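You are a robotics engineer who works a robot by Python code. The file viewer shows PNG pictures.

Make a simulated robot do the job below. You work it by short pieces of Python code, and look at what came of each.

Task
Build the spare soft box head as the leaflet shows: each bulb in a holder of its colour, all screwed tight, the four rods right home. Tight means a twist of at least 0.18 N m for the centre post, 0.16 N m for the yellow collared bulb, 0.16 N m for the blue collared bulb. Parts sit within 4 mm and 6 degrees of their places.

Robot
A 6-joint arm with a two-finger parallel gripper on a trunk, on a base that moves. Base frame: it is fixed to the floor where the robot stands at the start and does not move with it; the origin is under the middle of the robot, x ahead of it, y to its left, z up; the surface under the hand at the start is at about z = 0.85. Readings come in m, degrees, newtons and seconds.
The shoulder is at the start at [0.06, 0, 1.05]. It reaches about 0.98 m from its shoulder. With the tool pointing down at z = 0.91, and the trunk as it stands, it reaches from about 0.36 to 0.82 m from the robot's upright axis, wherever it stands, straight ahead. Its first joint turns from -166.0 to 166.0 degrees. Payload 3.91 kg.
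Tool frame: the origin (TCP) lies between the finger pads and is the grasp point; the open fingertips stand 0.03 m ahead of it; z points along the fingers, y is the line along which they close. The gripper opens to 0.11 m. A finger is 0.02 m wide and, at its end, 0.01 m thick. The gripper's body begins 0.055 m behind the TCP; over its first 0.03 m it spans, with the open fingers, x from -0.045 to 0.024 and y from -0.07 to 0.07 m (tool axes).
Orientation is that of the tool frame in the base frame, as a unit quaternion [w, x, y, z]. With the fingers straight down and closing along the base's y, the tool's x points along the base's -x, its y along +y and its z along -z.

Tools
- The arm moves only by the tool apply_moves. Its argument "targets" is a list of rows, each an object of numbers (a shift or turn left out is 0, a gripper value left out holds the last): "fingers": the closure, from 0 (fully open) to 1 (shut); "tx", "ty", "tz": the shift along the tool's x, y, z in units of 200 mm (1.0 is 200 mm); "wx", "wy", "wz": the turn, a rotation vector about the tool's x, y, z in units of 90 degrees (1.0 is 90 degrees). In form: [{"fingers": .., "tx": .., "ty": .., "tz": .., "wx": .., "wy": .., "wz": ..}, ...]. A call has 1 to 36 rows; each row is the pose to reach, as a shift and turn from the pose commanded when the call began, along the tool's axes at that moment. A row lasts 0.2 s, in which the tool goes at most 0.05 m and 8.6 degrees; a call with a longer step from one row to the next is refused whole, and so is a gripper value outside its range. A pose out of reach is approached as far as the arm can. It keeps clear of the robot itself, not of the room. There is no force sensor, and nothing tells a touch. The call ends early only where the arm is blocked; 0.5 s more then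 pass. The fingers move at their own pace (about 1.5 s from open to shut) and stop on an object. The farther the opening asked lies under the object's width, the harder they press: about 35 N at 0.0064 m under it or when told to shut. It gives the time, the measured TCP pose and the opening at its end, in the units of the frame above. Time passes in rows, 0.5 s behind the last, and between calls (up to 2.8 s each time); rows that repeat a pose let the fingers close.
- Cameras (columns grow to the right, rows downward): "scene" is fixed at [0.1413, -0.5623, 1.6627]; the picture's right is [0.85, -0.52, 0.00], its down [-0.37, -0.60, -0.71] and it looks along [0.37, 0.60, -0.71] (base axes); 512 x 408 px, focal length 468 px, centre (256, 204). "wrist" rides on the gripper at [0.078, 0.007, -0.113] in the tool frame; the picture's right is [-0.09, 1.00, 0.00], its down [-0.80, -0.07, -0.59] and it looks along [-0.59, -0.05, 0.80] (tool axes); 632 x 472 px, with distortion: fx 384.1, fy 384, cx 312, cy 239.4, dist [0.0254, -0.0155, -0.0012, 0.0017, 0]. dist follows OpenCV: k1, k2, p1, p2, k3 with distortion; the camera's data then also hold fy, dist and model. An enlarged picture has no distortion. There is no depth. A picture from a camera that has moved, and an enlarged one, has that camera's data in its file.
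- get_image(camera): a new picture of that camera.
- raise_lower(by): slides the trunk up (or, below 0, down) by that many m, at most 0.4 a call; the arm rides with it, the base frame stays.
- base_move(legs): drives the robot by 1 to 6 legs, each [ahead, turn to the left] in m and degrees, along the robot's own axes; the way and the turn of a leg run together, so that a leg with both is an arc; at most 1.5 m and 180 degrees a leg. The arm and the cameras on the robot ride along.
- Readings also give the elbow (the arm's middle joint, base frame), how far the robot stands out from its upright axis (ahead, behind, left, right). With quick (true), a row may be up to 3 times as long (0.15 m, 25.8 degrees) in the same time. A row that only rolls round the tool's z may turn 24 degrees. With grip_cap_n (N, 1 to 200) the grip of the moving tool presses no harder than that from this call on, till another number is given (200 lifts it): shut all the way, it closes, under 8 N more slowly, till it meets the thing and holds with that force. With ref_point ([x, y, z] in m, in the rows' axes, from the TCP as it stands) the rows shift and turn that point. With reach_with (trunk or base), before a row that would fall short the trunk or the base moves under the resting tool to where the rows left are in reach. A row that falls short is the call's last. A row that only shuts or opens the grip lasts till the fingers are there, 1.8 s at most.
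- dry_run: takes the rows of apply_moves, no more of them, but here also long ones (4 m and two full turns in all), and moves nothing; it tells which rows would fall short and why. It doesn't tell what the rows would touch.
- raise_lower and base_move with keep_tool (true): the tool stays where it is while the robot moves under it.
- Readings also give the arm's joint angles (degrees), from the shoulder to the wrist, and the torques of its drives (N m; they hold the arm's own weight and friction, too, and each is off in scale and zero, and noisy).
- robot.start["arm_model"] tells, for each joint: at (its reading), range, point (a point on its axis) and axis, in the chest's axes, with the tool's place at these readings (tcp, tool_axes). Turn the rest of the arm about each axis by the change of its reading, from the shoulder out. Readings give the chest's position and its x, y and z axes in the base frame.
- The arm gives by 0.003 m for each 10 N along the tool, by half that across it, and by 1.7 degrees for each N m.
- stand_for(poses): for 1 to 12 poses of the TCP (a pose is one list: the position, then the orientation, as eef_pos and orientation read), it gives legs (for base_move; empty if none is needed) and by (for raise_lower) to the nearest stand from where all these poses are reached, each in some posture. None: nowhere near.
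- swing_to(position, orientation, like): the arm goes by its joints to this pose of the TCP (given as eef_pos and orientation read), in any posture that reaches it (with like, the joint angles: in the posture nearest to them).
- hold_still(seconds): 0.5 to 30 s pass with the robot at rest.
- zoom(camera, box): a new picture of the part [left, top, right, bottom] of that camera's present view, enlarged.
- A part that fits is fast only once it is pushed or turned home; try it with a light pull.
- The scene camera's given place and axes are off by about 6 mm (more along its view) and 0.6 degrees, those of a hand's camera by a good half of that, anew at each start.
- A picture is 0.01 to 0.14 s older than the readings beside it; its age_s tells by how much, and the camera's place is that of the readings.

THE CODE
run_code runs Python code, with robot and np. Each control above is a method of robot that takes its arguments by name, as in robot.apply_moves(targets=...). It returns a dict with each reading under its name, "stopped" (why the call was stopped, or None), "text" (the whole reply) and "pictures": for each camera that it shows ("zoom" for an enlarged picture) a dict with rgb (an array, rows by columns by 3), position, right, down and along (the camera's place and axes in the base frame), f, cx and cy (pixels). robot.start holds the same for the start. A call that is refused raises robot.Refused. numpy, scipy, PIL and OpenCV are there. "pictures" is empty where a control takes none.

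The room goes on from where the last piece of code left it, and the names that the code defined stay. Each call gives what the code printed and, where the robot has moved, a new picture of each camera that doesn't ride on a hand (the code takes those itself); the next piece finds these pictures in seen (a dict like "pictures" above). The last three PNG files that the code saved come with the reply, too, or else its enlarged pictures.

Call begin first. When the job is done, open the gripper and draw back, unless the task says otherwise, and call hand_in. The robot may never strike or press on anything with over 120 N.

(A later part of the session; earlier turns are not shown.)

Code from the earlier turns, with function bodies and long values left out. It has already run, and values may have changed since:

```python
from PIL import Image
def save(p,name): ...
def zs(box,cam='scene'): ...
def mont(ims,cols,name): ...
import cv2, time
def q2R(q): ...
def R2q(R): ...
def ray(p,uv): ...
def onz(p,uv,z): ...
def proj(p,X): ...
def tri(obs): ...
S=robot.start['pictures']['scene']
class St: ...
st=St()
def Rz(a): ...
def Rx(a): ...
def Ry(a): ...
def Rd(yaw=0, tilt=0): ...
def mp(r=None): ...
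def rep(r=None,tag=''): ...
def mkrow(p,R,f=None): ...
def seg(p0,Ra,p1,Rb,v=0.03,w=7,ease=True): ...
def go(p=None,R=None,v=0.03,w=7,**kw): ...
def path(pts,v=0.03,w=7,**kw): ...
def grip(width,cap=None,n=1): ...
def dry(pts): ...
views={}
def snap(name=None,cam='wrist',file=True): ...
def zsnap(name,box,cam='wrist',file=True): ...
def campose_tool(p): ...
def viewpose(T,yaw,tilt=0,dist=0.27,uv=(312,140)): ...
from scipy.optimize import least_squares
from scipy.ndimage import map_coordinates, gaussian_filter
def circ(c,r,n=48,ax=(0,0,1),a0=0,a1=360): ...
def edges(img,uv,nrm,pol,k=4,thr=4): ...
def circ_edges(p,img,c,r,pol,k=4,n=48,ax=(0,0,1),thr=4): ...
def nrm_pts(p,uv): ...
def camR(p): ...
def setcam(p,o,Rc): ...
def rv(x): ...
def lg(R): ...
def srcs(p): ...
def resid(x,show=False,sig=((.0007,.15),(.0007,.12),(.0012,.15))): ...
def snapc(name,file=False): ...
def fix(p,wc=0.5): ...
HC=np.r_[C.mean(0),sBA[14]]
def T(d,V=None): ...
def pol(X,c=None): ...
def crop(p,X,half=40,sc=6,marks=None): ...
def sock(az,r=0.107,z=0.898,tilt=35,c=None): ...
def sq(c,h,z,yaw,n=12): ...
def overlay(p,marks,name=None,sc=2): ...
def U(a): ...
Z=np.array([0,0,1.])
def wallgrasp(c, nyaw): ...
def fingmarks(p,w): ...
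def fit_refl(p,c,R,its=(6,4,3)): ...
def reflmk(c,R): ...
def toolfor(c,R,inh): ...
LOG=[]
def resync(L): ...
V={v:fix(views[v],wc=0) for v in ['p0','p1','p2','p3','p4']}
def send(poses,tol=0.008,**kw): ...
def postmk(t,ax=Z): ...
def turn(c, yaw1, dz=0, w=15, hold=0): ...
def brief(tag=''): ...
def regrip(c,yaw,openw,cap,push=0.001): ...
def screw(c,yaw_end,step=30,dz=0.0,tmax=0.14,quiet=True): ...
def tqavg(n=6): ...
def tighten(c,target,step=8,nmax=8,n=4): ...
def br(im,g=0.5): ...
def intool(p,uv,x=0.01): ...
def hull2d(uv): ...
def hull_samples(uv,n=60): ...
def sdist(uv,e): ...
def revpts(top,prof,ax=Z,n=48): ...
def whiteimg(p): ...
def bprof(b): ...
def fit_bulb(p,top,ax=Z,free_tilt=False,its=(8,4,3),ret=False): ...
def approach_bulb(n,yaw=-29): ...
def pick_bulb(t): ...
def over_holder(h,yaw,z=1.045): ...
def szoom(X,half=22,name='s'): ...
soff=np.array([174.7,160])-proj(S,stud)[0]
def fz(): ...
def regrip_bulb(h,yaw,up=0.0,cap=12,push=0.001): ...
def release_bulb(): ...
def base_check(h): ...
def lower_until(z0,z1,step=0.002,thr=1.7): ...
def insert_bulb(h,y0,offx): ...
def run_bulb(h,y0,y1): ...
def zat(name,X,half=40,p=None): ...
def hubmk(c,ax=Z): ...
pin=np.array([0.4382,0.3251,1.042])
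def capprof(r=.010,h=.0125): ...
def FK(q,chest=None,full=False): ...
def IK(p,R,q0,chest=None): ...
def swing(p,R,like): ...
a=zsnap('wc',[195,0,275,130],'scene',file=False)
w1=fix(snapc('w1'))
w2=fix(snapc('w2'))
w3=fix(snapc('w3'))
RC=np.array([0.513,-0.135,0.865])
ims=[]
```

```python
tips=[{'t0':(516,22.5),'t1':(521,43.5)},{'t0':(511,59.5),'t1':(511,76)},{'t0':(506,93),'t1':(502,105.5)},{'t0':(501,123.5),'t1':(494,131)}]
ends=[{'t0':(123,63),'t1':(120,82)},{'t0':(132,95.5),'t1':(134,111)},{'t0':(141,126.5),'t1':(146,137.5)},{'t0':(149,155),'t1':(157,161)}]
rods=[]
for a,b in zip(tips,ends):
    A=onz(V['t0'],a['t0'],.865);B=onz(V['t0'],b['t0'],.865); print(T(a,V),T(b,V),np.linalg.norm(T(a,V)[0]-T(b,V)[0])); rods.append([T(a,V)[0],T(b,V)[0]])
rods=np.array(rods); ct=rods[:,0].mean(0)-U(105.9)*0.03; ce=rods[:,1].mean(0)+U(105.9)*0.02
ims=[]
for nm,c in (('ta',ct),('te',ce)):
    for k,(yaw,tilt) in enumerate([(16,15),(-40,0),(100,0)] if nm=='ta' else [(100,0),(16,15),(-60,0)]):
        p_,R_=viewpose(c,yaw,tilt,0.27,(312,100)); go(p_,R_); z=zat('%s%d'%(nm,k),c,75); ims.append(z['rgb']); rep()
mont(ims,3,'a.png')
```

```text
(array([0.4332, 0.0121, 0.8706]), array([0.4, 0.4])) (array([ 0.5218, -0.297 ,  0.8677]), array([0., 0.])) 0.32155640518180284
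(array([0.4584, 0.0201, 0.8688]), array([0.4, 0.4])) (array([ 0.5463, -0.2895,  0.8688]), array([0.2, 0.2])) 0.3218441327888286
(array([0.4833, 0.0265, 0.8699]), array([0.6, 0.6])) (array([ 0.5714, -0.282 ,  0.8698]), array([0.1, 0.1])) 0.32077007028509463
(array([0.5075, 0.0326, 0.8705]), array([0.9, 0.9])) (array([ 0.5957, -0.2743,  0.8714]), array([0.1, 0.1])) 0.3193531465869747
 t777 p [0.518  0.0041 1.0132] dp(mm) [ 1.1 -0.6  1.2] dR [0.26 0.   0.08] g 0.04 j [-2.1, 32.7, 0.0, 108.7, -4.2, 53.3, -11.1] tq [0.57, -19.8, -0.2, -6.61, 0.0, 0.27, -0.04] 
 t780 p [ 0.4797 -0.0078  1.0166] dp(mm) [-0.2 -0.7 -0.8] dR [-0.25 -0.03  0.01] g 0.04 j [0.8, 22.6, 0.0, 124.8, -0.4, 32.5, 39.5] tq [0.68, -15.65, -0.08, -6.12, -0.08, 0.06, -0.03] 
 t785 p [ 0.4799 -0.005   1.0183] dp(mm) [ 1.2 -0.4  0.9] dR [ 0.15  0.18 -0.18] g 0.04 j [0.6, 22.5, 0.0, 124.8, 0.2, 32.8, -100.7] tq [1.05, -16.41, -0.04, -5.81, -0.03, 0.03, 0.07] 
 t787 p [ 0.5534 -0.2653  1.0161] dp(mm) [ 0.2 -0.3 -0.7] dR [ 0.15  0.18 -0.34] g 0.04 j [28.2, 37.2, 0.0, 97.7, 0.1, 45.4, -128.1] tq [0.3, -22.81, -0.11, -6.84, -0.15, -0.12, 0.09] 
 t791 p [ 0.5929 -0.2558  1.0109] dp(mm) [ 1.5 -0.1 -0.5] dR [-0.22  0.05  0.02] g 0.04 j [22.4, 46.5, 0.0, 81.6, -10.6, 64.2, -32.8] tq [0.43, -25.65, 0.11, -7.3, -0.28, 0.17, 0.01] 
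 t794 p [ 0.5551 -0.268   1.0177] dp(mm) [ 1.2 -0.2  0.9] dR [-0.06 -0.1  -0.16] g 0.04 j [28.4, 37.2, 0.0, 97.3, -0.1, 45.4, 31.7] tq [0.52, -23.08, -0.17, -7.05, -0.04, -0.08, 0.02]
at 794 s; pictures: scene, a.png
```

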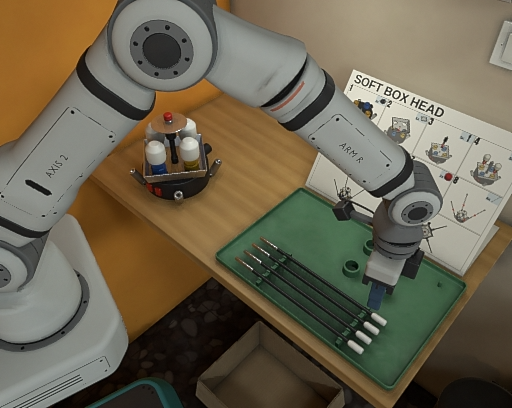

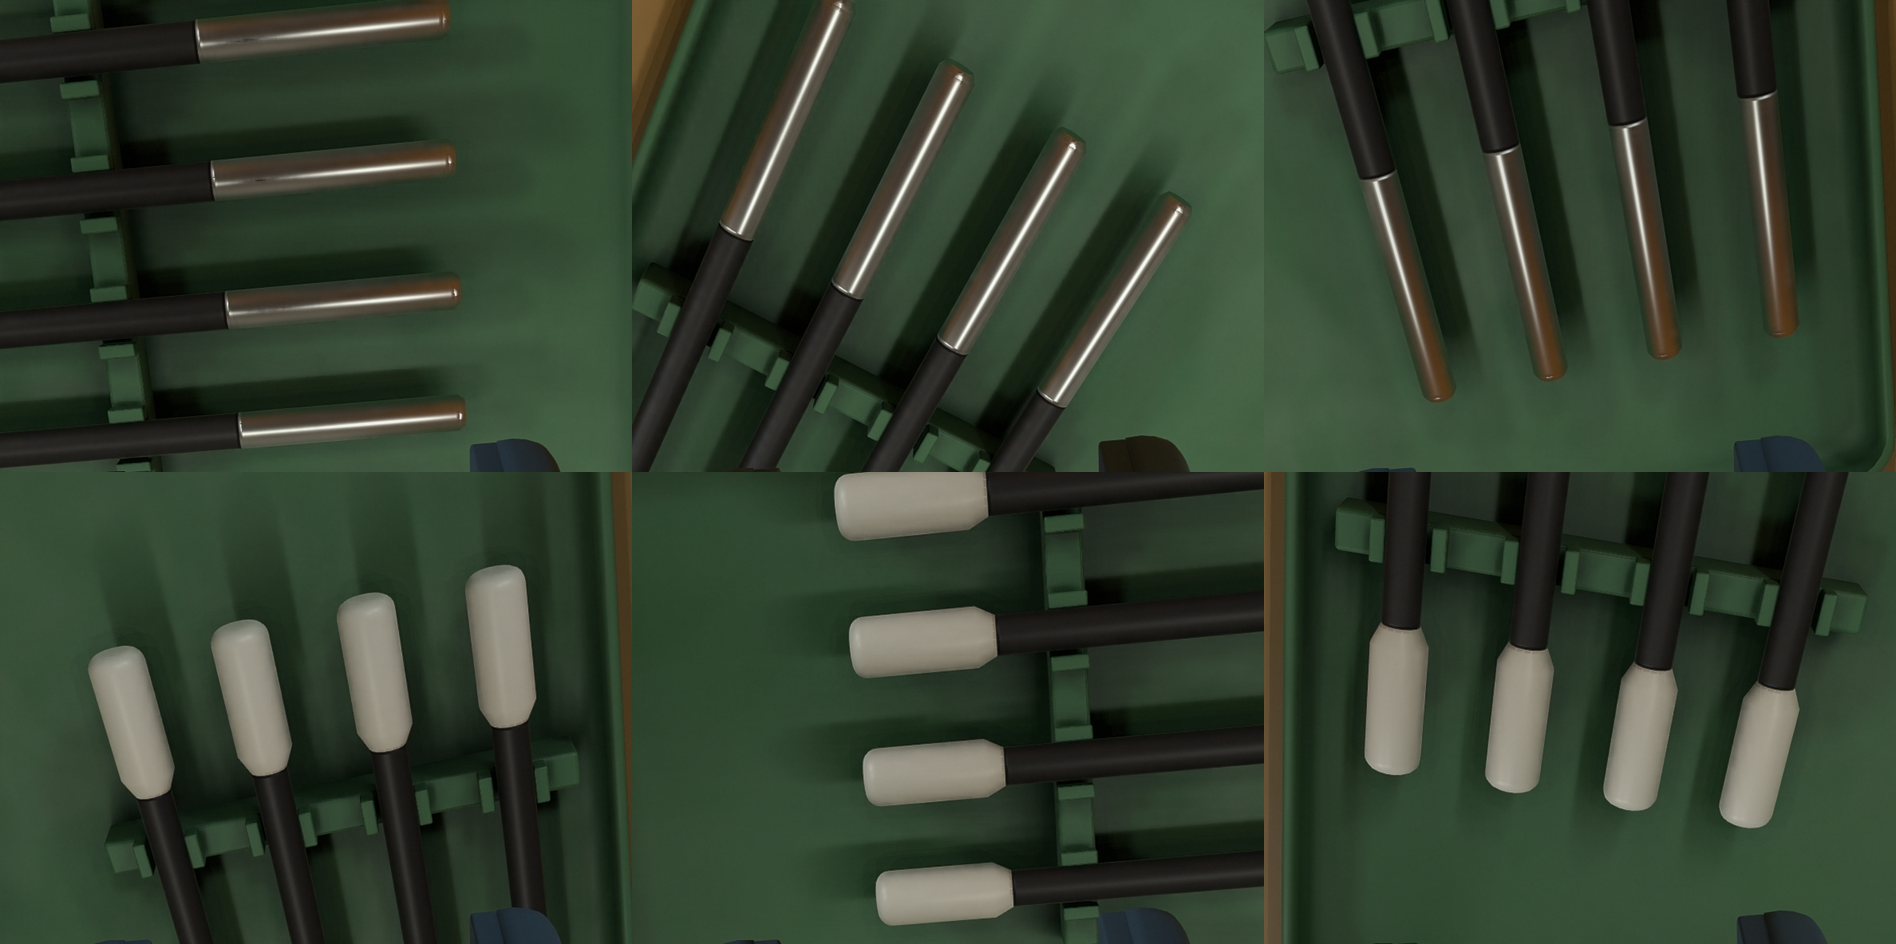

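```python
J=[{'ta0':(198,42),'ta1':(104,229),'ta2':(494,98)},{'ta0':(212,181),'ta1':(215,290),'ta2':(364,126)},{'ta0':(227,310),'ta1':(320,345),'ta2':(237,153)},{'ta0':(240,430),'ta1':(419,398),'ta2':(114,178)}]
K=[{'te0':(512,257),'te1':(356,24),'te2':(139,156)},{'te0':(391,281),'te1':(365,166),'te2':(264,177)},{'te0':(271,305),'te1':(373,294),'te2':(392,197)},{'te0':(156,329),'te1':(381,415),'te2':(515,216)}]
TP=[(449,17),(456,158),(460,290),(465,413)]; EN=[(203,38),(218,177),(232,307),(244,427)]
def greenimg(p):
    im=p['rgb'].astype(float); return gaussian_filter(100*(im[...,1]-(im[...,0]+im[...,2])/2)/(im.sum(2)/3+10),0.7)
def line_edges(p,img,A,B,r,k,n=25,thr=2):
    X=A+(B-A)*np.linspace(0,1,n)[:,None]; d=(B-A)/np.linalg.norm(B-A)
    w=np.cross(d,X-p['position']); w/=np.linalg.norm(w,axis=1)[:,None]; out=[]
    c=proj(p,X)
    for sg in (1,-1):
        uv=proj(p,X+sg*r*w); nr=uv-c; nr/=np.linalg.norm(nr,axis=1)[:,None]
        out.append(edges(img,uv,nr,1,k,thr))
    return np.vstack(out)
def line_res(p,e,A,B,r):
    D=nrm_pts(p,e)@camR(p).T; d=(B-A)/np.linalg.norm(B-A); w=np.cross(D,d); w/=np.linalg.norm(w,axis=1)[:,None]
    return (np.abs(w@(A-p['position']))-r)*1000
RODS=[]
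GI={v:greenimg(V[v]) for v in ('ta0','ta1','ta2','te0','te1','te2')}
for i in range(4):
    A,e1=T(J[i],V); B,e2=T(K[i],V); d=(B-A)/np.linalg.norm(B-A)
    ob=[(V[v],line_edges(V[v],GI[v],A+d*.003,A+d*.03,.004,7)) for v in ('ta0','ta1','ta2')]+[(V[v],line_edges(V[v],GI[v],B-d*.04,B-d*.003,.004,7)) for v in ('te0','te1','te2')]
    ob=[o for o in ob if len(o[1])]
    n1=np.cross(Z,d)
    def AB(x): return A+n1*x[0]+Z*x[1],B+n1*x[2]+Z*x[3]
    ss=least_squares(lambda x:np.concatenate([line_res(p,e,*AB(x),x[4]) for p,e in ob]),[0,0,0,0,.004],loss='soft_l1',f_scale=.3,x_scale=.001)
    A2,B2=AB(ss.x); d=(B2-A2)/np.linalg.norm(B2-A2)
    def along(p,uv):
        o,r_=ray(p,uv); M=np.c_[d,-r_]; return np.linalg.lstsq(M,o-A2,rcond=None)[0][0]
    s0=along(V['ta0'],TP[i]); s1=along(V['te1'],EN[i])
    RODS.append((A2+d*s0,A2+d*s1)); print(i,A2,B2,'r',ss.x[4],'az',np.degrees(np.arctan2(-d[1],-d[0])),'tip',s0,'len',s1-s0,np.std(ss.fun),e1,e2)
```

```text
0 [ 0.4467 -0.0358  0.8672] [ 0.5116 -0.2668  0.8568] r 0.0040066610221189064 az 105.68314157234762 tip -0.04961136407054613 len 0.3219359014476623 0.5261776328532803 [0.7 0.3 0.3] [1.3 0.5 0.9]
1 [ 0.4718 -0.0288  0.8675] [ 0.5376 -0.2595  0.8575] r 0.00398410756366805 az 105.93558242684759 tip -0.04995856100788093 len 0.32197939575202933 0.5366068608816367 [0.6 0.3 0.3] [1.2 0.7 0.6]
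2 [ 0.497  -0.0215  0.8661] [ 0.5633 -0.2521  0.8618] r 0.0040107032351498475 az 106.04388995394133 tip -0.04976149656058977 len 0.3211087931733222 0.47423685196302 [0.5 0.4 0.2] [1.  0.4 1.1]
3 [ 0.523  -0.0142  0.8632] [ 0.5885 -0.2448  0.8646] r 0.0040148022250379705 az 105.84844724995438 tip -0.05021923693221838 len 0.3211915719016131 0.5011195766326919 [0.5 0.4 0.1] [0.9 0.6 1.2]
at 794 s; pictures: none, as the robot has not moved
```

```python
J0=[{'t0':(452,29.5),'t1':(455,50)},{'t0':(449,65.5),'t1':(450,82)},{'t0':(447,98),'t1':(445,110.5)},{'t0':(444,129),'t1':(440,136)}]
for i in range(4):
    print(T(J[i],V)[0],T(K[i],V)[0],T({**J[i],**J0[i]},V))
ims=[]
for k,(c,yaw,tilt) in enumerate([(ce,30,-22),(ce,-165,-12),(ct,-165,-12),(ct,106,-25)]):
    p_,R_=viewpose(c,yaw,tilt,0.27,(312,100)); q,e=IK(p_,R_,[10,20,0,100,0,50,-10-yaw]); print(p_,q)
```

```text
[ 0.447  -0.0357  0.8716] [ 0.5135 -0.2663  0.8736] (array([ 0.4469, -0.0358,  0.8709]), array([0.7, 0.3, 0.4, 0.2, 0.4]))
[ 0.4718 -0.0288  0.8724] [ 0.538  -0.2594  0.8738] (array([ 0.4716, -0.0288,  0.8715]), array([0.7, 0.3, 0.3, 0.6, 1.1]))
[ 0.4964 -0.0217  0.8721] [ 0.5625 -0.2523  0.8738] (array([ 0.4962, -0.0216,  0.8716]), array([0.8, 0.3, 0.1, 0.5, 1.1]))
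[ 0.521  -0.0148  0.8718] [ 0.5869 -0.2452  0.874 ] (array([ 0.521 , -0.0147,  0.8714]), array([0.6, 0.4, 0.2, 0.9, 1.1]))
[ 0.5067 -0.2935  1.0067] [  41.1768   33.6575    0.      109.825    37.9423   35.2083 -102.3082]
[ 0.5815 -0.2588  1.0139] [ 23.7695  43.939    0.      85.7068  -8.6487  60.0541 146.1961]
[0.507  0.0017 1.0144] [ -1.5397  30.1189   0.     112.6346  -3.6841  48.9904 169.249 ]
[ 0.4958 -0.0646  1.0042] [  17.8385   32.3239    0.      114.1213   26.7226   51.3061 -143.9566]
at 794 s; pictures: none, as the robot has not moved
```

```python
ims=[]
for nm,c,yaw,tilt in [('te3',ce,30,-22),('te4',ce,-165,-15),('ta3',ct,-150,-15),('ta4',ct,45,-15)]:
    p_,R_=viewpose(c,yaw,tilt,0.27,(312,110))
    cur=np.degrees(np.arctan2(-st.R[1,0],-st.R[0,0])); cur=cur-360 if cur>100 else cur
    go(st.p+Z*0.03,Rd(cur)); st.yaw=cur; turn(st.p,yaw,w=20)
    go(p_,R_); z=zat(nm,c,75); ims.append(z['rgb']); rep()
go(st.p+Z*0.04,Rd(45)); st.yaw=45
mont(ims,2,'a.png')
for v in ('te3','te4','ta3','ta4'): GI[v]=greenimg(V[v])
JT=[T(J[i],V)[0] for i in range(4)]; KT=[T(K[i],V)[0] for i in range(4)]
RODS=[]
for i in range(4):
    A=np.r_[JT[i][:2],.871]; B=np.r_[KT[i][:2],.871]; d=(B-A)/np.linalg.norm(B-A)
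    ob=[(V[v],line_edges(V[v],GI[v],A+d*.003,A+d*.03,.004,9)) for v in ('ta0','ta1','ta2','ta3','ta4')]+[(V[v],line_edges(V[v],GI[v],B-d*.04,B-d*.003,.004,9)) for v in ('te0','te1','te2','te3','te4')]
    ob=[o for o in ob if len(o[1])]
    n1=np.cross(Z,d)
    def AB(x): return A+n1*x[0]+Z*x[1],B+n1*x[2]+Z*x[3]
    ss=least_squares(lambda x:np.concatenate([line_res(p,e,*AB(x),x[4]) for p,e in ob]),[0,0,0,0,.004],loss='soft_l1',f_scale=.5,x_scale=.001)
    A2,B2=AB(ss.x); d=(B2-A2)/np.linalg.norm(B2-A2)
    RODS.append((A2,B2)); print(i,A2,B2,'r',ss.x[4],'az',np.degrees(np.arctan2(-d[1],-d[0])),np.std(ss.fun))
```

```text
t798 p [ 0.5015 -0.2954  1.0038] dp(mm) [-0.8  0.1  1.1] dR [ 0.03 -0.19 -0.13] g 0.04 j [41.7, 34.0, 0.0, 110.1, 38.8, 34.9, -103.7] tq [1.02, -21.37, -0.18, -6.24, 0.16, -0.03, 0.05] 
 t804 p [ 0.5937 -0.2561  1.0083] dp(mm) [-0.3 -0.1 -0.6] dR [-0.01 -0.05 -0.16] g 0.04 j [22.4, 47.0, 0.0, 81.0, -10.1, 64.4, 148.1] tq [0.98, -25.95, -0.1, -7.14, -0.09, 0.08, -0.04] 
 t809 p [0.5163 0.0149 1.0094] dp(mm) [0.9 0.3 0. ] dR [-0.02  0.11  0.28] g 0.04 j [-4.7, 32.5, 0.0, 109.5, -8.1, 51.9, 160.2] tq [0.93, -20.0, 0.05, -6.29, -0.06, 0.25, -0.01] 
 t814 p [ 0.4495 -0.0351  1.0087] dp(mm) [ 0.7  0.4 -0.7] dR [ 0.05  0.22 -0.02] g 0.04 j [11.8, 19.1, 0.0, 135.5, 36.9, 21.2, -90.7] tq [0.29, -13.69, 0.09, -5.36, 0.01, 0.03, 0.06] 
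0 [ 0.4469 -0.0358  0.8709] [ 0.513  -0.2664  0.87  ] r 0.00377150348142944 az 105.99719484678744 0.5022859408060371
1 [ 0.4717 -0.0288  0.8711] [ 0.5379 -0.2594  0.8701] r 0.0037567923483064506 az 106.01154102296414 0.5330861131113929
2 [ 0.4965 -0.0217  0.8711] [ 0.5627 -0.2523  0.87  ] r 0.0037869310580953986 az 106.02684636387366 0.4919813213145833
3 [ 0.5214 -0.0147  0.871 ] [ 0.5876 -0.245   0.8699] r 0.003786100570702714 az 106.02755097038158 0.5711342526541651
at 815 s; pictures: scene, a.png
```

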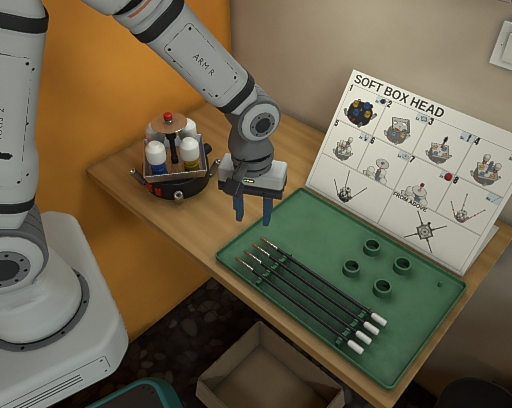

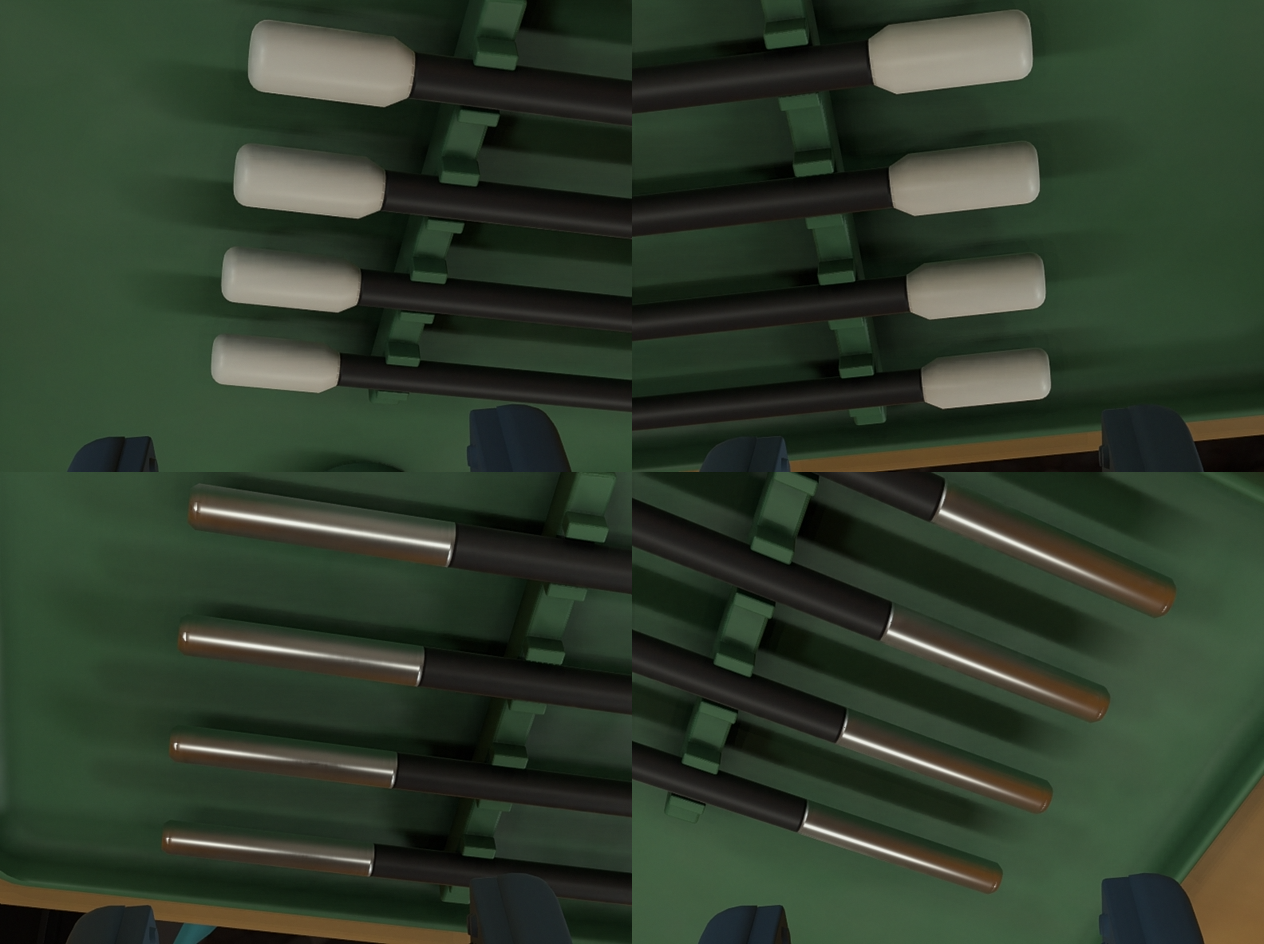

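```python
ims=[]
go([0.46,0.10,1.13],Rd(45))
for nm,az,yaw,tilt in [('sa0',-111.1,-21,-12),('sa1',-111.1,69,-5),('sa2',-111.1,159,-12)]:
    m,ax=sock(az); p_,R_=viewpose(m,yaw,tilt,0.31,(312,110)); print(p_)
    go(np.r_[st.p[:2],1.12],Rd(st.yaw)); turn(st.p,yaw,w=20)
    go(p_,R_); z=zat(nm,m-ax*.015,40); rep()
    mk=np.vstack([circ(m,0.0095,24,ax),circ(m,0.0045,12,ax),circ(m-ax*0.025,0.0095,24,ax),circ(m-ax*0.05,0.0095,24,ax)])
    ims.append(overlay(z,mk,sc=1))
go(np.r_[st.p[:2],1.13],Rd(st.yaw))
mont(ims,3,'a.png')
```

```text
[0.3491 0.2464 1.0742]
 t821 p [0.3496 0.2456 1.0753] dp(mm) [ 0.5 -0.8  1.1] dR [-0.21  0.02 -0.11] g 0.04 j [-46.4, 10.2, 0.0, 132.6, -20.1, 34.4, 83.8] tq [1.04, -12.36, -0.09, -6.39, -0.08, -0.17, -0.01] 
[0.3865 0.1955 1.0795]
 t825 p [0.386  0.1947 1.0796] dp(mm) [-0.5 -0.8  0.1] dR [0.03 0.01 0.04] g 0.04 j [-29.1, 9.6, 0.0, 131.3, 5.6, 35.4, -44.4] tq [0.37, -11.61, 0.04, -6.61, -0.06, -0.14, 0.04] 
[0.4499 0.2046 1.0742]
 t830 p [0.4515 0.2052 1.0747] dp(mm) [1.6 0.6 0.5] dR [-0.11 -0.07  0.26] g 0.04 j [-23.9, 22.2, 0.0, 113.9, 10.5, 52.8, -142.3] tq [0.71, -16.71, -0.09, -7.15, 0.08, 0.03, 0.05]
at 831 s; pictures: scene, a.png
```

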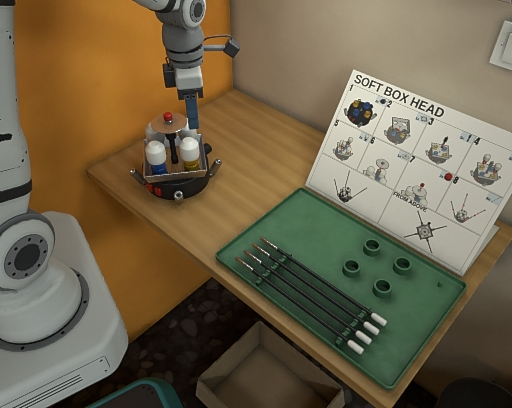

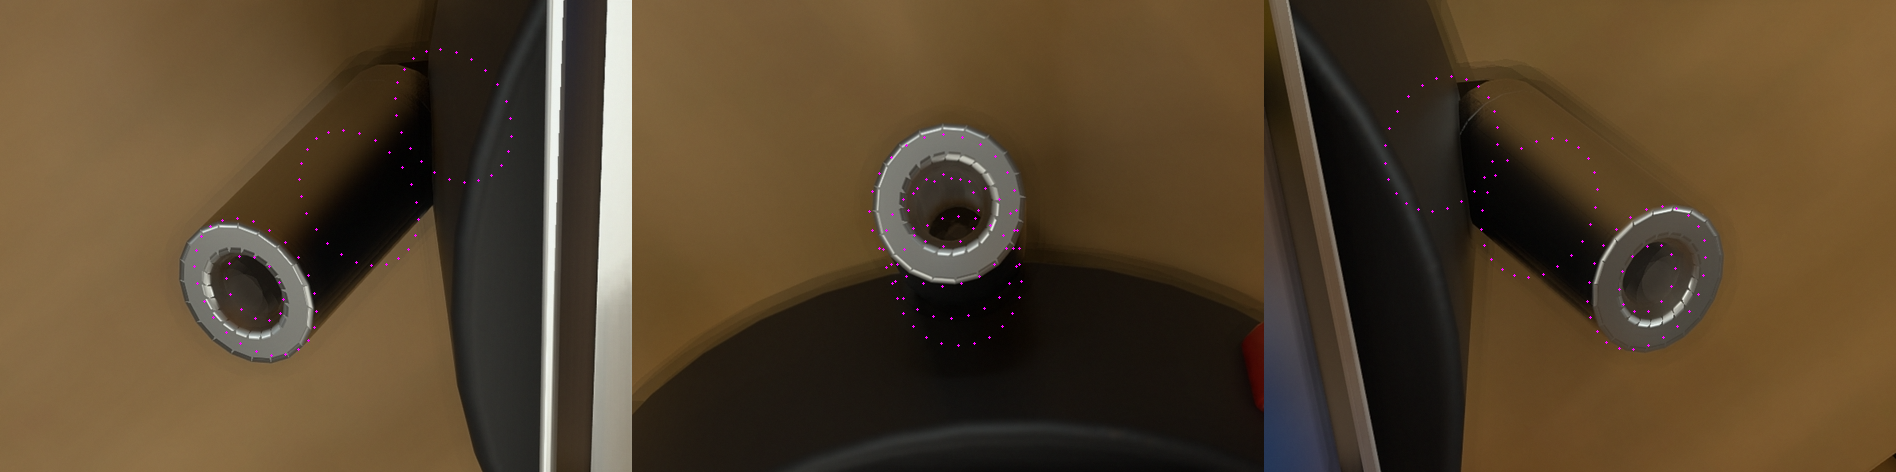

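```python
def cedges(p,uv,nr,k,thr=1.0):
    # strongest colour edge along normals
    im=gaussian_filter(p['rgb'].astype(float),(1,1,0)); s_=np.arange(-k,k+.01,.5); out=[]
    for a,n in zip(uv,nr):
        Q=a+s_[:,None]*n
        if Q.min()<1 or Q[:,0].max()>im.shape[1]-2 or Q[:,1].max()>im.shape[0]-2: continue
        v=np.stack([map_coordinates(im[...,c],[Q[:,1],Q[:,0]],order=1) for c in range(3)],1)
        g=np.linalg.norm(np.gradient(v,axis=0),axis=1)*2; i=np.argmax(g)
        if 0<i<len(s_)-1 and g[i]>thr: out.append(Q[i])
    return np.array(out).reshape(-1,2)
def side_pts(p,A,B,r,n=20):
    X=A+(B-A)*np.linspace(0,1,n)[:,None]; d=(B-A)/np.linalg.norm(B-A)
    w=np.cross(d,X-p['position']); w/=np.linalg.norm(w,axis=1)[:,None]; c=proj(p,X)
    uv=np.vstack([proj(p,X+r*w),proj(p,X-r*w)]); nr=uv-np.vstack([c,c]); return uv,nr/np.linalg.norm(nr,axis=1)[:,None]
m0,e=T({'sa0':(246,293),'sa1':(316,205),'sa2':(394,280)},V); print(m0,pol(m0),e)
man={'sa0':[(190,236),(362,72),(303,347),(432,208)],'sa2':[(446,222),(266,87),(336,335),(209,225)]}
def axis(t,az): return U(az)*np.sin(np.radians(t))+Z*np.cos(np.radians(t))
ss=least_squares(lambda x:np.concatenate([line_res(V[v],np.array(u,float),m0,m0-axis(x[0],-111.1),x[1]) for v,u in man.items()]),[32,.0098]); print(ss.x,ss.fun)
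tl=ss.x[0]
# refine with edges, per-view shift free
for v in ('sa0','sa2'):
    p=V[v]; ax=axis(tl,-111.1); uv,nr=side_pts(p,m0-ax*.004,m0-ax*.036,.0098,40); e=cedges(p,uv,nr,6,.5)
    s2=least_squares(lambda x:line_res(p,e,m0+U(-111.1)*x[2],m0+U(-111.1)*x[2]-axis(x[0],-111.1),x[1]),[tl,.0098,0],loss='cauchy',f_scale=.1,x_scale=[1,.001,.001]); print(v,s2.x,len(e),np.median(abs(s2.fun)))
ims=[]
for v in ('sa0','sa1','sa2'):
    ax=axis(tl,-111.1); m=m0
    ims.append(overlay(V[v],np.vstack([circ(m,0.0098,24,ax),circ(m,0.005,12,ax),circ(m-ax*0.025,0.0098,24,ax),circ(m-ax*0.05,0.0098,24,ax)]),sc=1))
mont(ims,3,'a.png')
a=zsnap('sl',[124,163,154,187],'scene',file=False); b=zsnap('sr',[200,155,230,179],'scene',file=False); mont([a['rgb'],b['rgb']],2,'b.png')
```

```text
[0.3989 0.2245 0.8989] (0.1082, -111.2, 0.8989) [0.3 0.5 0.4]
[30.2278  0.0099] [-0.1339 -0.4068  0.337   0.3816  0.1725  0.3007 -0.1902 -0.4609]
sa0 [30.1929  0.0098 -0.0002] 79 0.013088805553012825
sa2 [30.581   0.0097  0.0009] 55 0.05009588720725905
at 831 s; pictures: a.png, b.png
```

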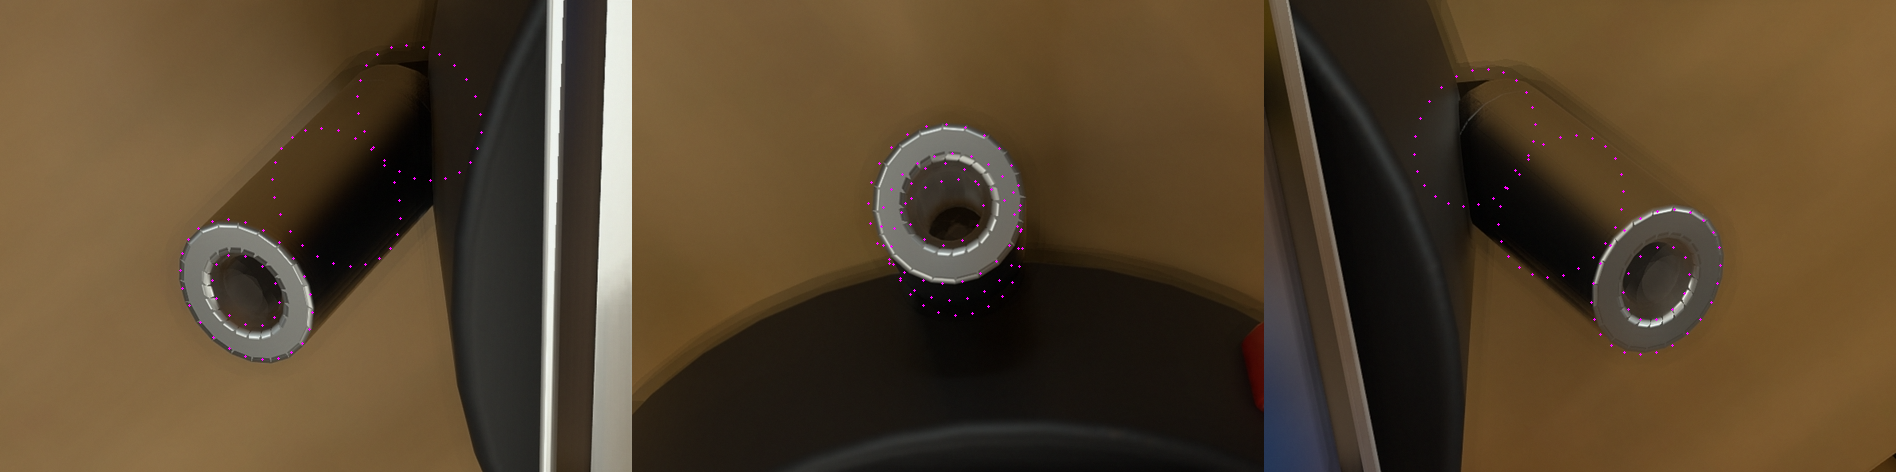

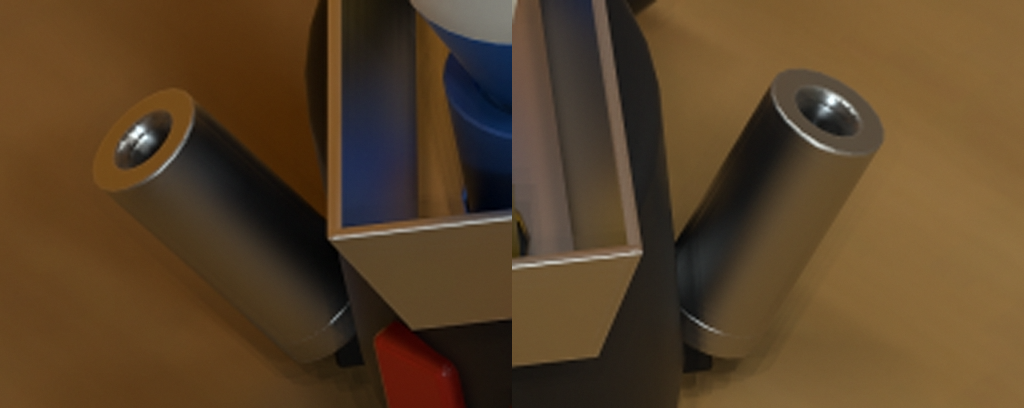

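```python
beta=40; Lg=0.16; zg=0.022
tdir=np.array([np.cos(np.radians(beta)),0,np.sin(np.radians(beta))]); tipT=np.array([0,0,zg])+Lg*tdir; endT=tipT-0.32*tdir
TIPS=[np.r_[A[:2],0.8705]+0.050*U(106) for A,B in RODS]
Rpick=Rd(-74,beta)
def pickpose(i): return TIPS[i]-Rpick@tipT,Rpick
SM={az:(np.r_[HC[:2],0.8985]+0.1075*U(az)) for az in (68.9,158.9,-21.1,-111.1)}
def inspose(az,s,steep=0,off=np.zeros(3),tipT_=None):
    # s: tip depth (negative outside); steep: rod steeper by degrees about the tip
    tp_=tipT if tipT_ is None else tipT_
    R=Rd(az,-(60-beta)-steep); tip=SM[az]+off-axis(30,az)*s
    return tip-R@tp_,R
print((inspose(68.9,0)[1]@tdir),-axis(30,68.9))
for i in range(4):
    p_,R_=pickpose(i); print(i,p_,IK(p_,R_,[20,40,0,100,40,50,60]))
for az in SM:
    for s_ in (-0.03,0.043):
        p_,R_=inspose(az,s_); print(az,s_,p_,IK(p_,R_,[-40,25,0,100,0,50,40-az])[0],'end',p_+R_@endT)
```

```text
[-0.18   -0.4665 -0.866 ] [-0.18   -0.4665 -0.866 ]
0 [ 0.4811 -0.1551  0.8874] (array([ 31.6547,  54.0431,   0.    , 100.9757,  29.8571,  60.4163,  19.1029]), 7.419905173692678e-13)
1 [ 0.506  -0.1481  0.8874] (array([29.6949, 55.3909,  0.    , 97.2462, 30.5478, 62.0395, 21.3221]), 4.49887005108443e-13)
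2 [ 0.5307 -0.141   0.8874] (array([27.8448, 56.8722,  0.    , 93.2775, 31.1295, 63.7208, 23.6094]), 1.9280255185305598e-13)
3 [ 0.5556 -0.134   0.8874] (array([26.1216, 58.5306,  0.    , 88.9648, 31.5871, 65.5228, 25.9814]), 2.5740254848546875e-13)
68.9 -0.03 [0.5082 0.5072 1.0837] [-46.309   38.9371   0.      84.2026  12.0612  38.9146 -30.789 ] end [0.5397 0.5889 1.2016]
68.9 0.043 [0.4951 0.4732 1.0205] [-44.9186  39.8044   0.      94.1428  16.8096  28.7053 -37.5216] end [0.5266 0.5548 1.1384]
158.9 -0.03 [0.2561 0.3955 1.0837] [ -54.8513   20.2258    0.      116.9112   25.35     50.7826 -121.5814] end [0.1745 0.427  1.2016]
158.9 0.043 [0.2902 0.3824 1.0205] [ -50.4677   27.9588    0.      117.1929   27.4026   44.8181 -129.7134] end [0.2085 0.4139 1.1384]
-21.1 -0.03 [0.6199 0.2551 1.0837] [-29.6105  33.4387   0.      94.2354 -23.4196  41.7856  66.8594] end [0.7016 0.2236 1.2016]
-21.1 0.043 [0.5859 0.2683 1.0205] [-32.5791  36.2707   0.     101.0963 -29.4911  34.0582  77.0751] end [0.6675 0.2368 1.1384]
-111.1 -0.03 [0.3678 0.1434 1.0837] [-32.1777  13.4947   0.     127.4207 -14.2555  56.188  153.0238] end [0.3363 0.0618 1.2016]
-111.1 0.043 [0.381  0.1775 1.0205] [-35.1386  24.0728   0.     124.5628 -14.5635  49.1335 157.5186] end [0.3495 0.0958 1.1384]
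at 831 s; pictures: none, as the robot has not moved
```

```python
go([0.50,0.05,1.15],Rd(st.yaw)); turn(st.p,-74,w=20)
a=zsnap('sj',[228,228,298,284],'scene',file=False); b=zsnap('sk',[335,305,400,357],'scene',file=False); c=zsnap('sc',[153,105,183,129],'scene',file=False)
mont([a['rgb'],b['rgb'],c['rgb']],3,'a.png')
```

```text
at 836 s; pictures: scene, a.png
```

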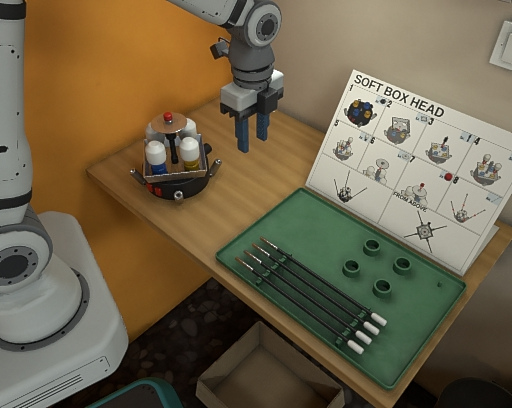

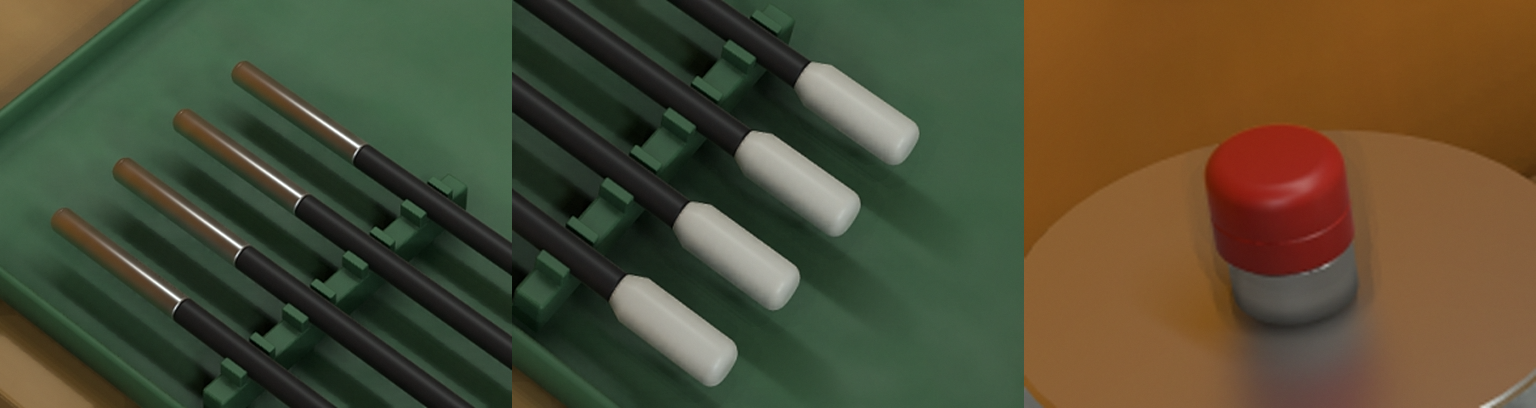

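```python
obsS=[]
for i,uv in enumerate([(181,309),(243,257),(302,206),(361,155)]): obsS.append((views['sj'],uv,np.r_[RODS[i][0][:2],.8705]))
for i,uv in enumerate([(106,287),(169,214),(231,144),(292,74)]): obsS.append((views['sk'],uv,np.r_[RODS[i][1][:2],.8705]))
obsS+=[(views['sc'],(250,159),np.r_[pin[:2],1.0497]),(views['sl'],(143,140),SM[158.9]),(views['sr'],(315,112),SM[-21.1]),(views['s'],(272,357),SM[-111.1])]
for uv,a_ in [((96,263),-156.1),((419,231),-66.1),((389,46),23.9),((96,74),113.9)]: obsS.append((views['s'],uv,np.r_[HC[:2],.9362]+U(a_)*.1035))
def fixS(p,x): return setcam(p,np.array(p['position'])+x[:3],rv(x[3:6])@camR(p))
def fS(x): return np.r_[np.concatenate([(proj(fixS(p,x),X)[0]-uv)/p['f']*1100 for p,uv,X in obsS]),x[:3]/.02]
ss=least_squares(fS,np.zeros(6),x_scale=.001,loss='soft_l1'); xS=ss.x; print(xS[:3],np.degrees(xS[3:]),np.round(ss.fun,1))
SC=fixS(S,xS)
def sz(X,half=15,name='s'):
    u,v=proj(SC,X)[0]; u=min(max(u,half),512-half); v=min(max(v,half*.8),408-half*.8)
    return fixS(zsnap(name,[u-half,v-half*.8,u+half,v+half*.8],'scene',file=False),xS)
def rodmk(tip,d,step=.01):
    return np.vstack([circ(tip-d*s_,.004,10,d) for s_ in (0,.05,.10,.13,.16,.19,.22,.29,.32)])
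def hover_rod(i):
    p_,R_=pickpose(i); grip(0.018)
    path([(np.r_[p_[:2],1.08],Rd(-74,10)),(p_+Z*0.08,R_),(p_+Z*0.03,R_)]); rep()
    a=fix(snapc('rg')); overlay(a,np.vstack([rodmk(TIPS[i],U(106)),fingmarks(a,st.last['grip_width'])]),'a.png')
LOG.clear(); hover_rod(0)
print(np.round(np.mean([m-cp for cp,cR,m,mR in LOG],0)*1000,2))
```

```text
[ 0.0017  0.0066 -0.0169] [ 0.7837 -0.4031  0.3447] [-0.  -0.6 -0.2 -0.5 -0.  -0.5 -0.2  0.1  0.2  0.1  0.4  0.2  0.2  0.1 -0.4  0.5  0.7  1.2  0.3 -0.2 -0.3  0.3  0.  -0.1  0.1  0.7 -0.5 -1.2  0.2 -0.6 -0.3
  0.3  0.1  0.3 -0.8]
 t841 p [ 0.4822 -0.1549  0.9171] dp(mm) [ 1.1  0.2 -0.3] dR [-0.05 -0.19  0.2 ] g 0.0187 j [31.7, 50.6, 0.0, 101.9, 29.1, 62.7, 20.4] tq [0.71, -23.77, 0.01, -4.45, 0.16, 0.53, 0.04] 
[ 0.64  0.15 -0.08]
at 841 s; pictures: scene, a.png
```

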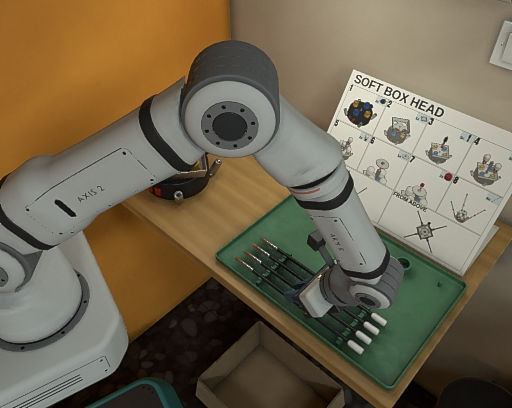

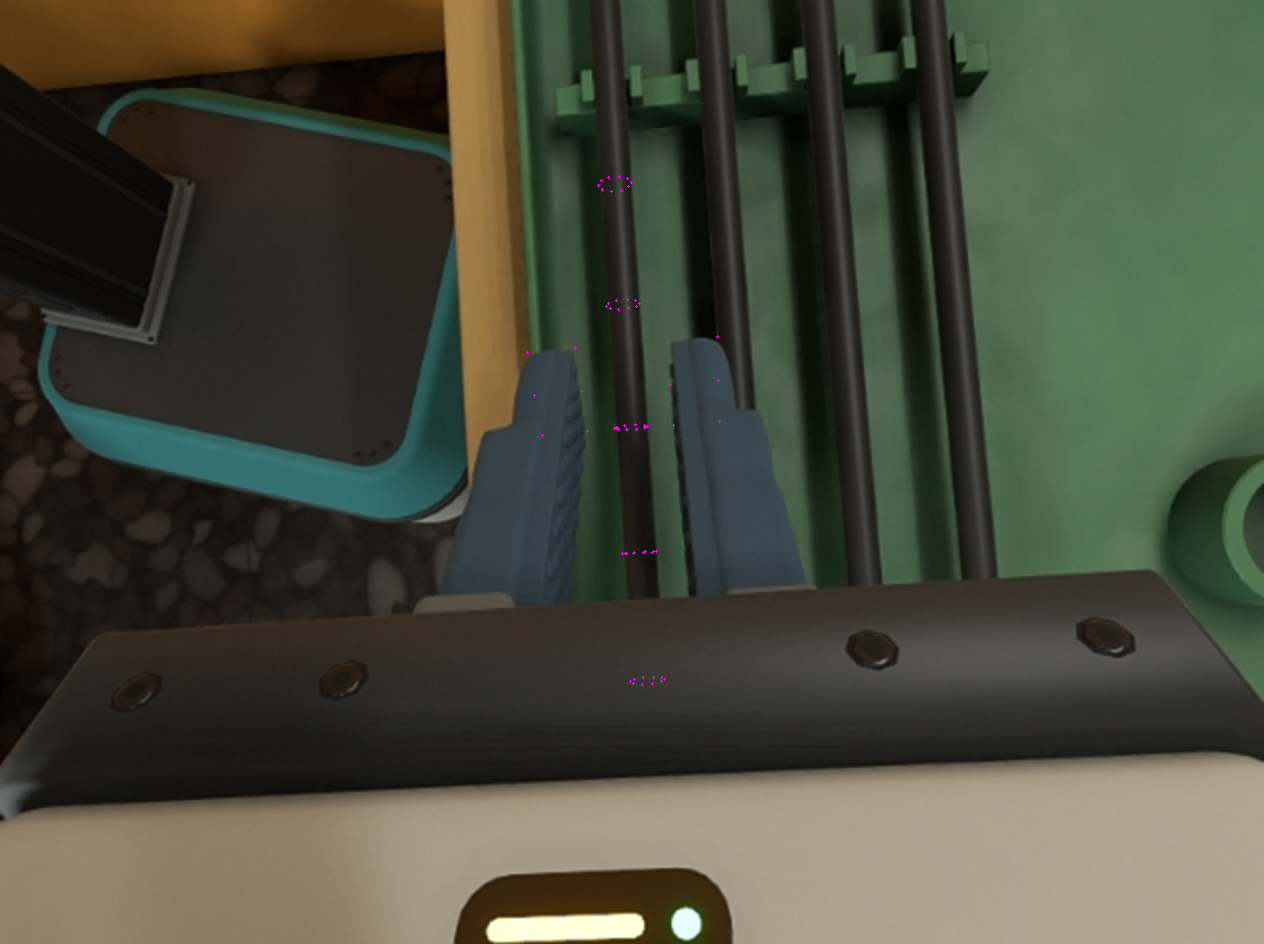

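```python
st.p=st.p+np.array([.0005,-.0002,0]); LOG.clear()
def take_rod(i):
    p_,R_=pickpose(i); go(p_,R_,v=0.008); rep()
    grip(0.012); grip(0.0,cap=35,n=2); rep()
    go(p_+Z*0.025,v=0.006); go(p_+Z*0.20,v=0.03); rep()
take_rod(0)
def preview(pts,q0=None):
    P_=[];p0,Ra=st.p,st.R
    for p,R in pts: P_+=seg(p0,Ra,p,R,0.03,7); p0,Ra=np.array(p,float),R
    q=np.array(st.last['joint angles']); Q=[]; rows=[]
    for p,R in P_:
        q,e=IK(p,R,q); Q.append(q); pts_=p+(tipT-np.linspace(0,.32,17)[:,None]*tdir)@R.T
        wall=0.220-((pts_-HC)@U(105.95)).max()
        rr=np.hypot(*(pts_-HC)[:,:2].T); head=np.min(np.maximum(rr-0.105,pts_[:,2]-1.05))
        _,_,J_=FK(q,full=True); arm=min(np.linalg.norm(pts_-(a+(b-a)*k),axis=1).min() for a,b in ((J_[1],J_[3]),(J_[4],J_[5])) for k in np.linspace(0,1,12))
        oth=min([np.linalg.norm(X[:,None]-(SM[az]+axis(30,az)*np.linspace(0,.28,15)[:,None])[None],axis=2).min() for az in DONE for X in (pts_,p+np.array([[0,0,.03],[0,.07,-.06],[0,-.07,-.06],[.1,0,-.113],[-.045,0,-.06]])@R.T)]+[9])
        rows.append((wall,head,arm,oth,pts_[:,2].min(),pts_[:,0].max(),e))
    Q=np.array(Q);rows=np.array(rows); print('jmin',Q.min(0).round(),'jmax',Q.max(0).round(),'\nmin wall,head,arm,others,z',rows.min(0)[:5],'max x',rows[:,5].max(),'ik',rows[:,6].max())
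DONE=[]
chk=inspose(-21.1,-0.10)
pl=[(np.array([0.52,-0.02,1.20]),Rd(-50,10)),(chk[0]+Z*0.06,chk[1]),chk]
preview(pl)
```

```text
t843 p [ 0.48   -0.1548  0.8872] dp(mm) [-1.1  0.3 -0.2] dR [-0.17 -0.1   0.14] g 0.0187 j [31.7, 54.0, 0.0, 101.0, 29.8, 60.4, 18.9] tq [0.66, -24.13, -0.02, -4.17, 0.2, 0.55, 0.0] 
 t845 p [ 0.4806 -0.1553  0.8861] dp(mm) [-0.5 -0.2 -1.3] dR [ 0.04 -0.08  0.16] g 0.0068 j [31.7, 54.1, 0.0, 100.9, 29.8, 60.3, 19.0] tq [0.69, -23.86, -0.03, -4.12, 0.09, 0.65, 0.01] 
 t848 p [ 0.4804 -0.155   1.0887] dp(mm) [-0.7  0.1  1.3] dR [ 0.02 -0.11  0.22] g 0.0068 j [31.6, 32.3, 0.0, 102.0, 26.2, 78.7, 29.4] tq [0.7, -19.91, -0.09, -6.91, 0.36, 0.71, -0.02] 
jmin [-27.  15.   0.  81. -19.  50.  30.] jmax [ 31.  32.   0. 104.  26.  78.  59.] 
min wall,head,arm,others,z [0.3149 0.0391 0.174  9.     0.9851] max x 0.7342423753008276 ik 1.89391756316369e-10
at 849 s; pictures: scene
```

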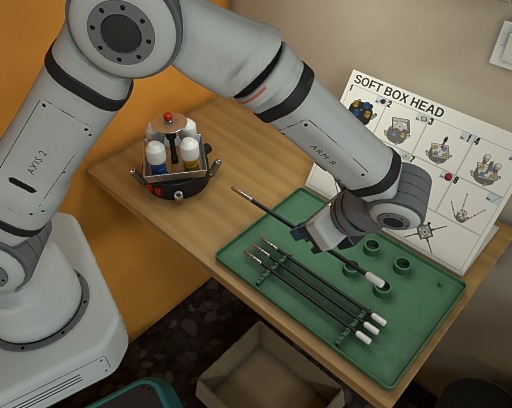

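```python
path(pl); rep()
def rodcheck(name='a.png',extra=[]):
    p_,R_=mp(); p_=(p_+st.p)/2; R_=st.R; tip=p_+R_@tipT; d=R_@tdir; ims=[]
    for X in (tip-d*.022,p_+R_@[0,0,zg],tip-d*.30):
        z=sz(X,20); ims.append(overlay(z,np.vstack([rodmk(tip,d),fingmarks({'fp':p_,'fR':R_},.007)]+extra),sc=1))
    w_=fix(snapc('rg')); ims.append(overlay(w_,rodmk(w_['fp']+w_['fR']@tipT,w_['fR']@tdir),sc=1)[:408,56:568])
    Image.fromarray(cv2.resize(np.vstack([np.hstack(ims[:2]),np.hstack(ims[2:])]),None,fx=1.4,fy=1.4,interpolation=cv2.INTER_CUBIC)).save(name)
rodcheck()
```

```text
NOTE ['stopped in row 17: the arm was blocked; the commanded pose is now the measured one']
STOPPED clock: 852.4
eef_pos: [0.5922, 0.1258, 1.2017]
orientation: [0.057, 0.293, 0.954, -0.001]
grip_width: 0.0068
joint angles: [-14.6, 20.2, 0.0, 93.8, -4.1, 60.5, 50.5]
joint torques: [0.74, -18.67, -0.05, -8.99, -0.03, -0.19, -0.03]
elbow: [0.2239, 0.0431, 1.5227]
joints allow a turn about the tool's z of: [120.0, -220.0]
trunk travel left (down, up): [-0.584, 0.026]
robot x, y, heading: [-0.0012, -0.0, -0.1]
stands out: [0.637, 0.26, 0.263, 0.263]
chest position: [0.001, -0.0001, 1.1592]
chest axes: [[1.0, 0.0, 0.0], [0.0, 1.0, -0.0001], [0.0, 0.0001, 1.0]]
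stopped in row 17: the arm was blocked; the commanded pose is now the measured one
Traceback (most recent call last):
  File "code83", line 2, in <module>
    path(pl); rep()
    ~~~~^^^^
  File "code5", line 56, in path
    return send(P,**kw)
  File "code26", line 13, in send
    raise RuntimeError('stopped')
RuntimeError: stopped
at 852 s; pictures: scene
```

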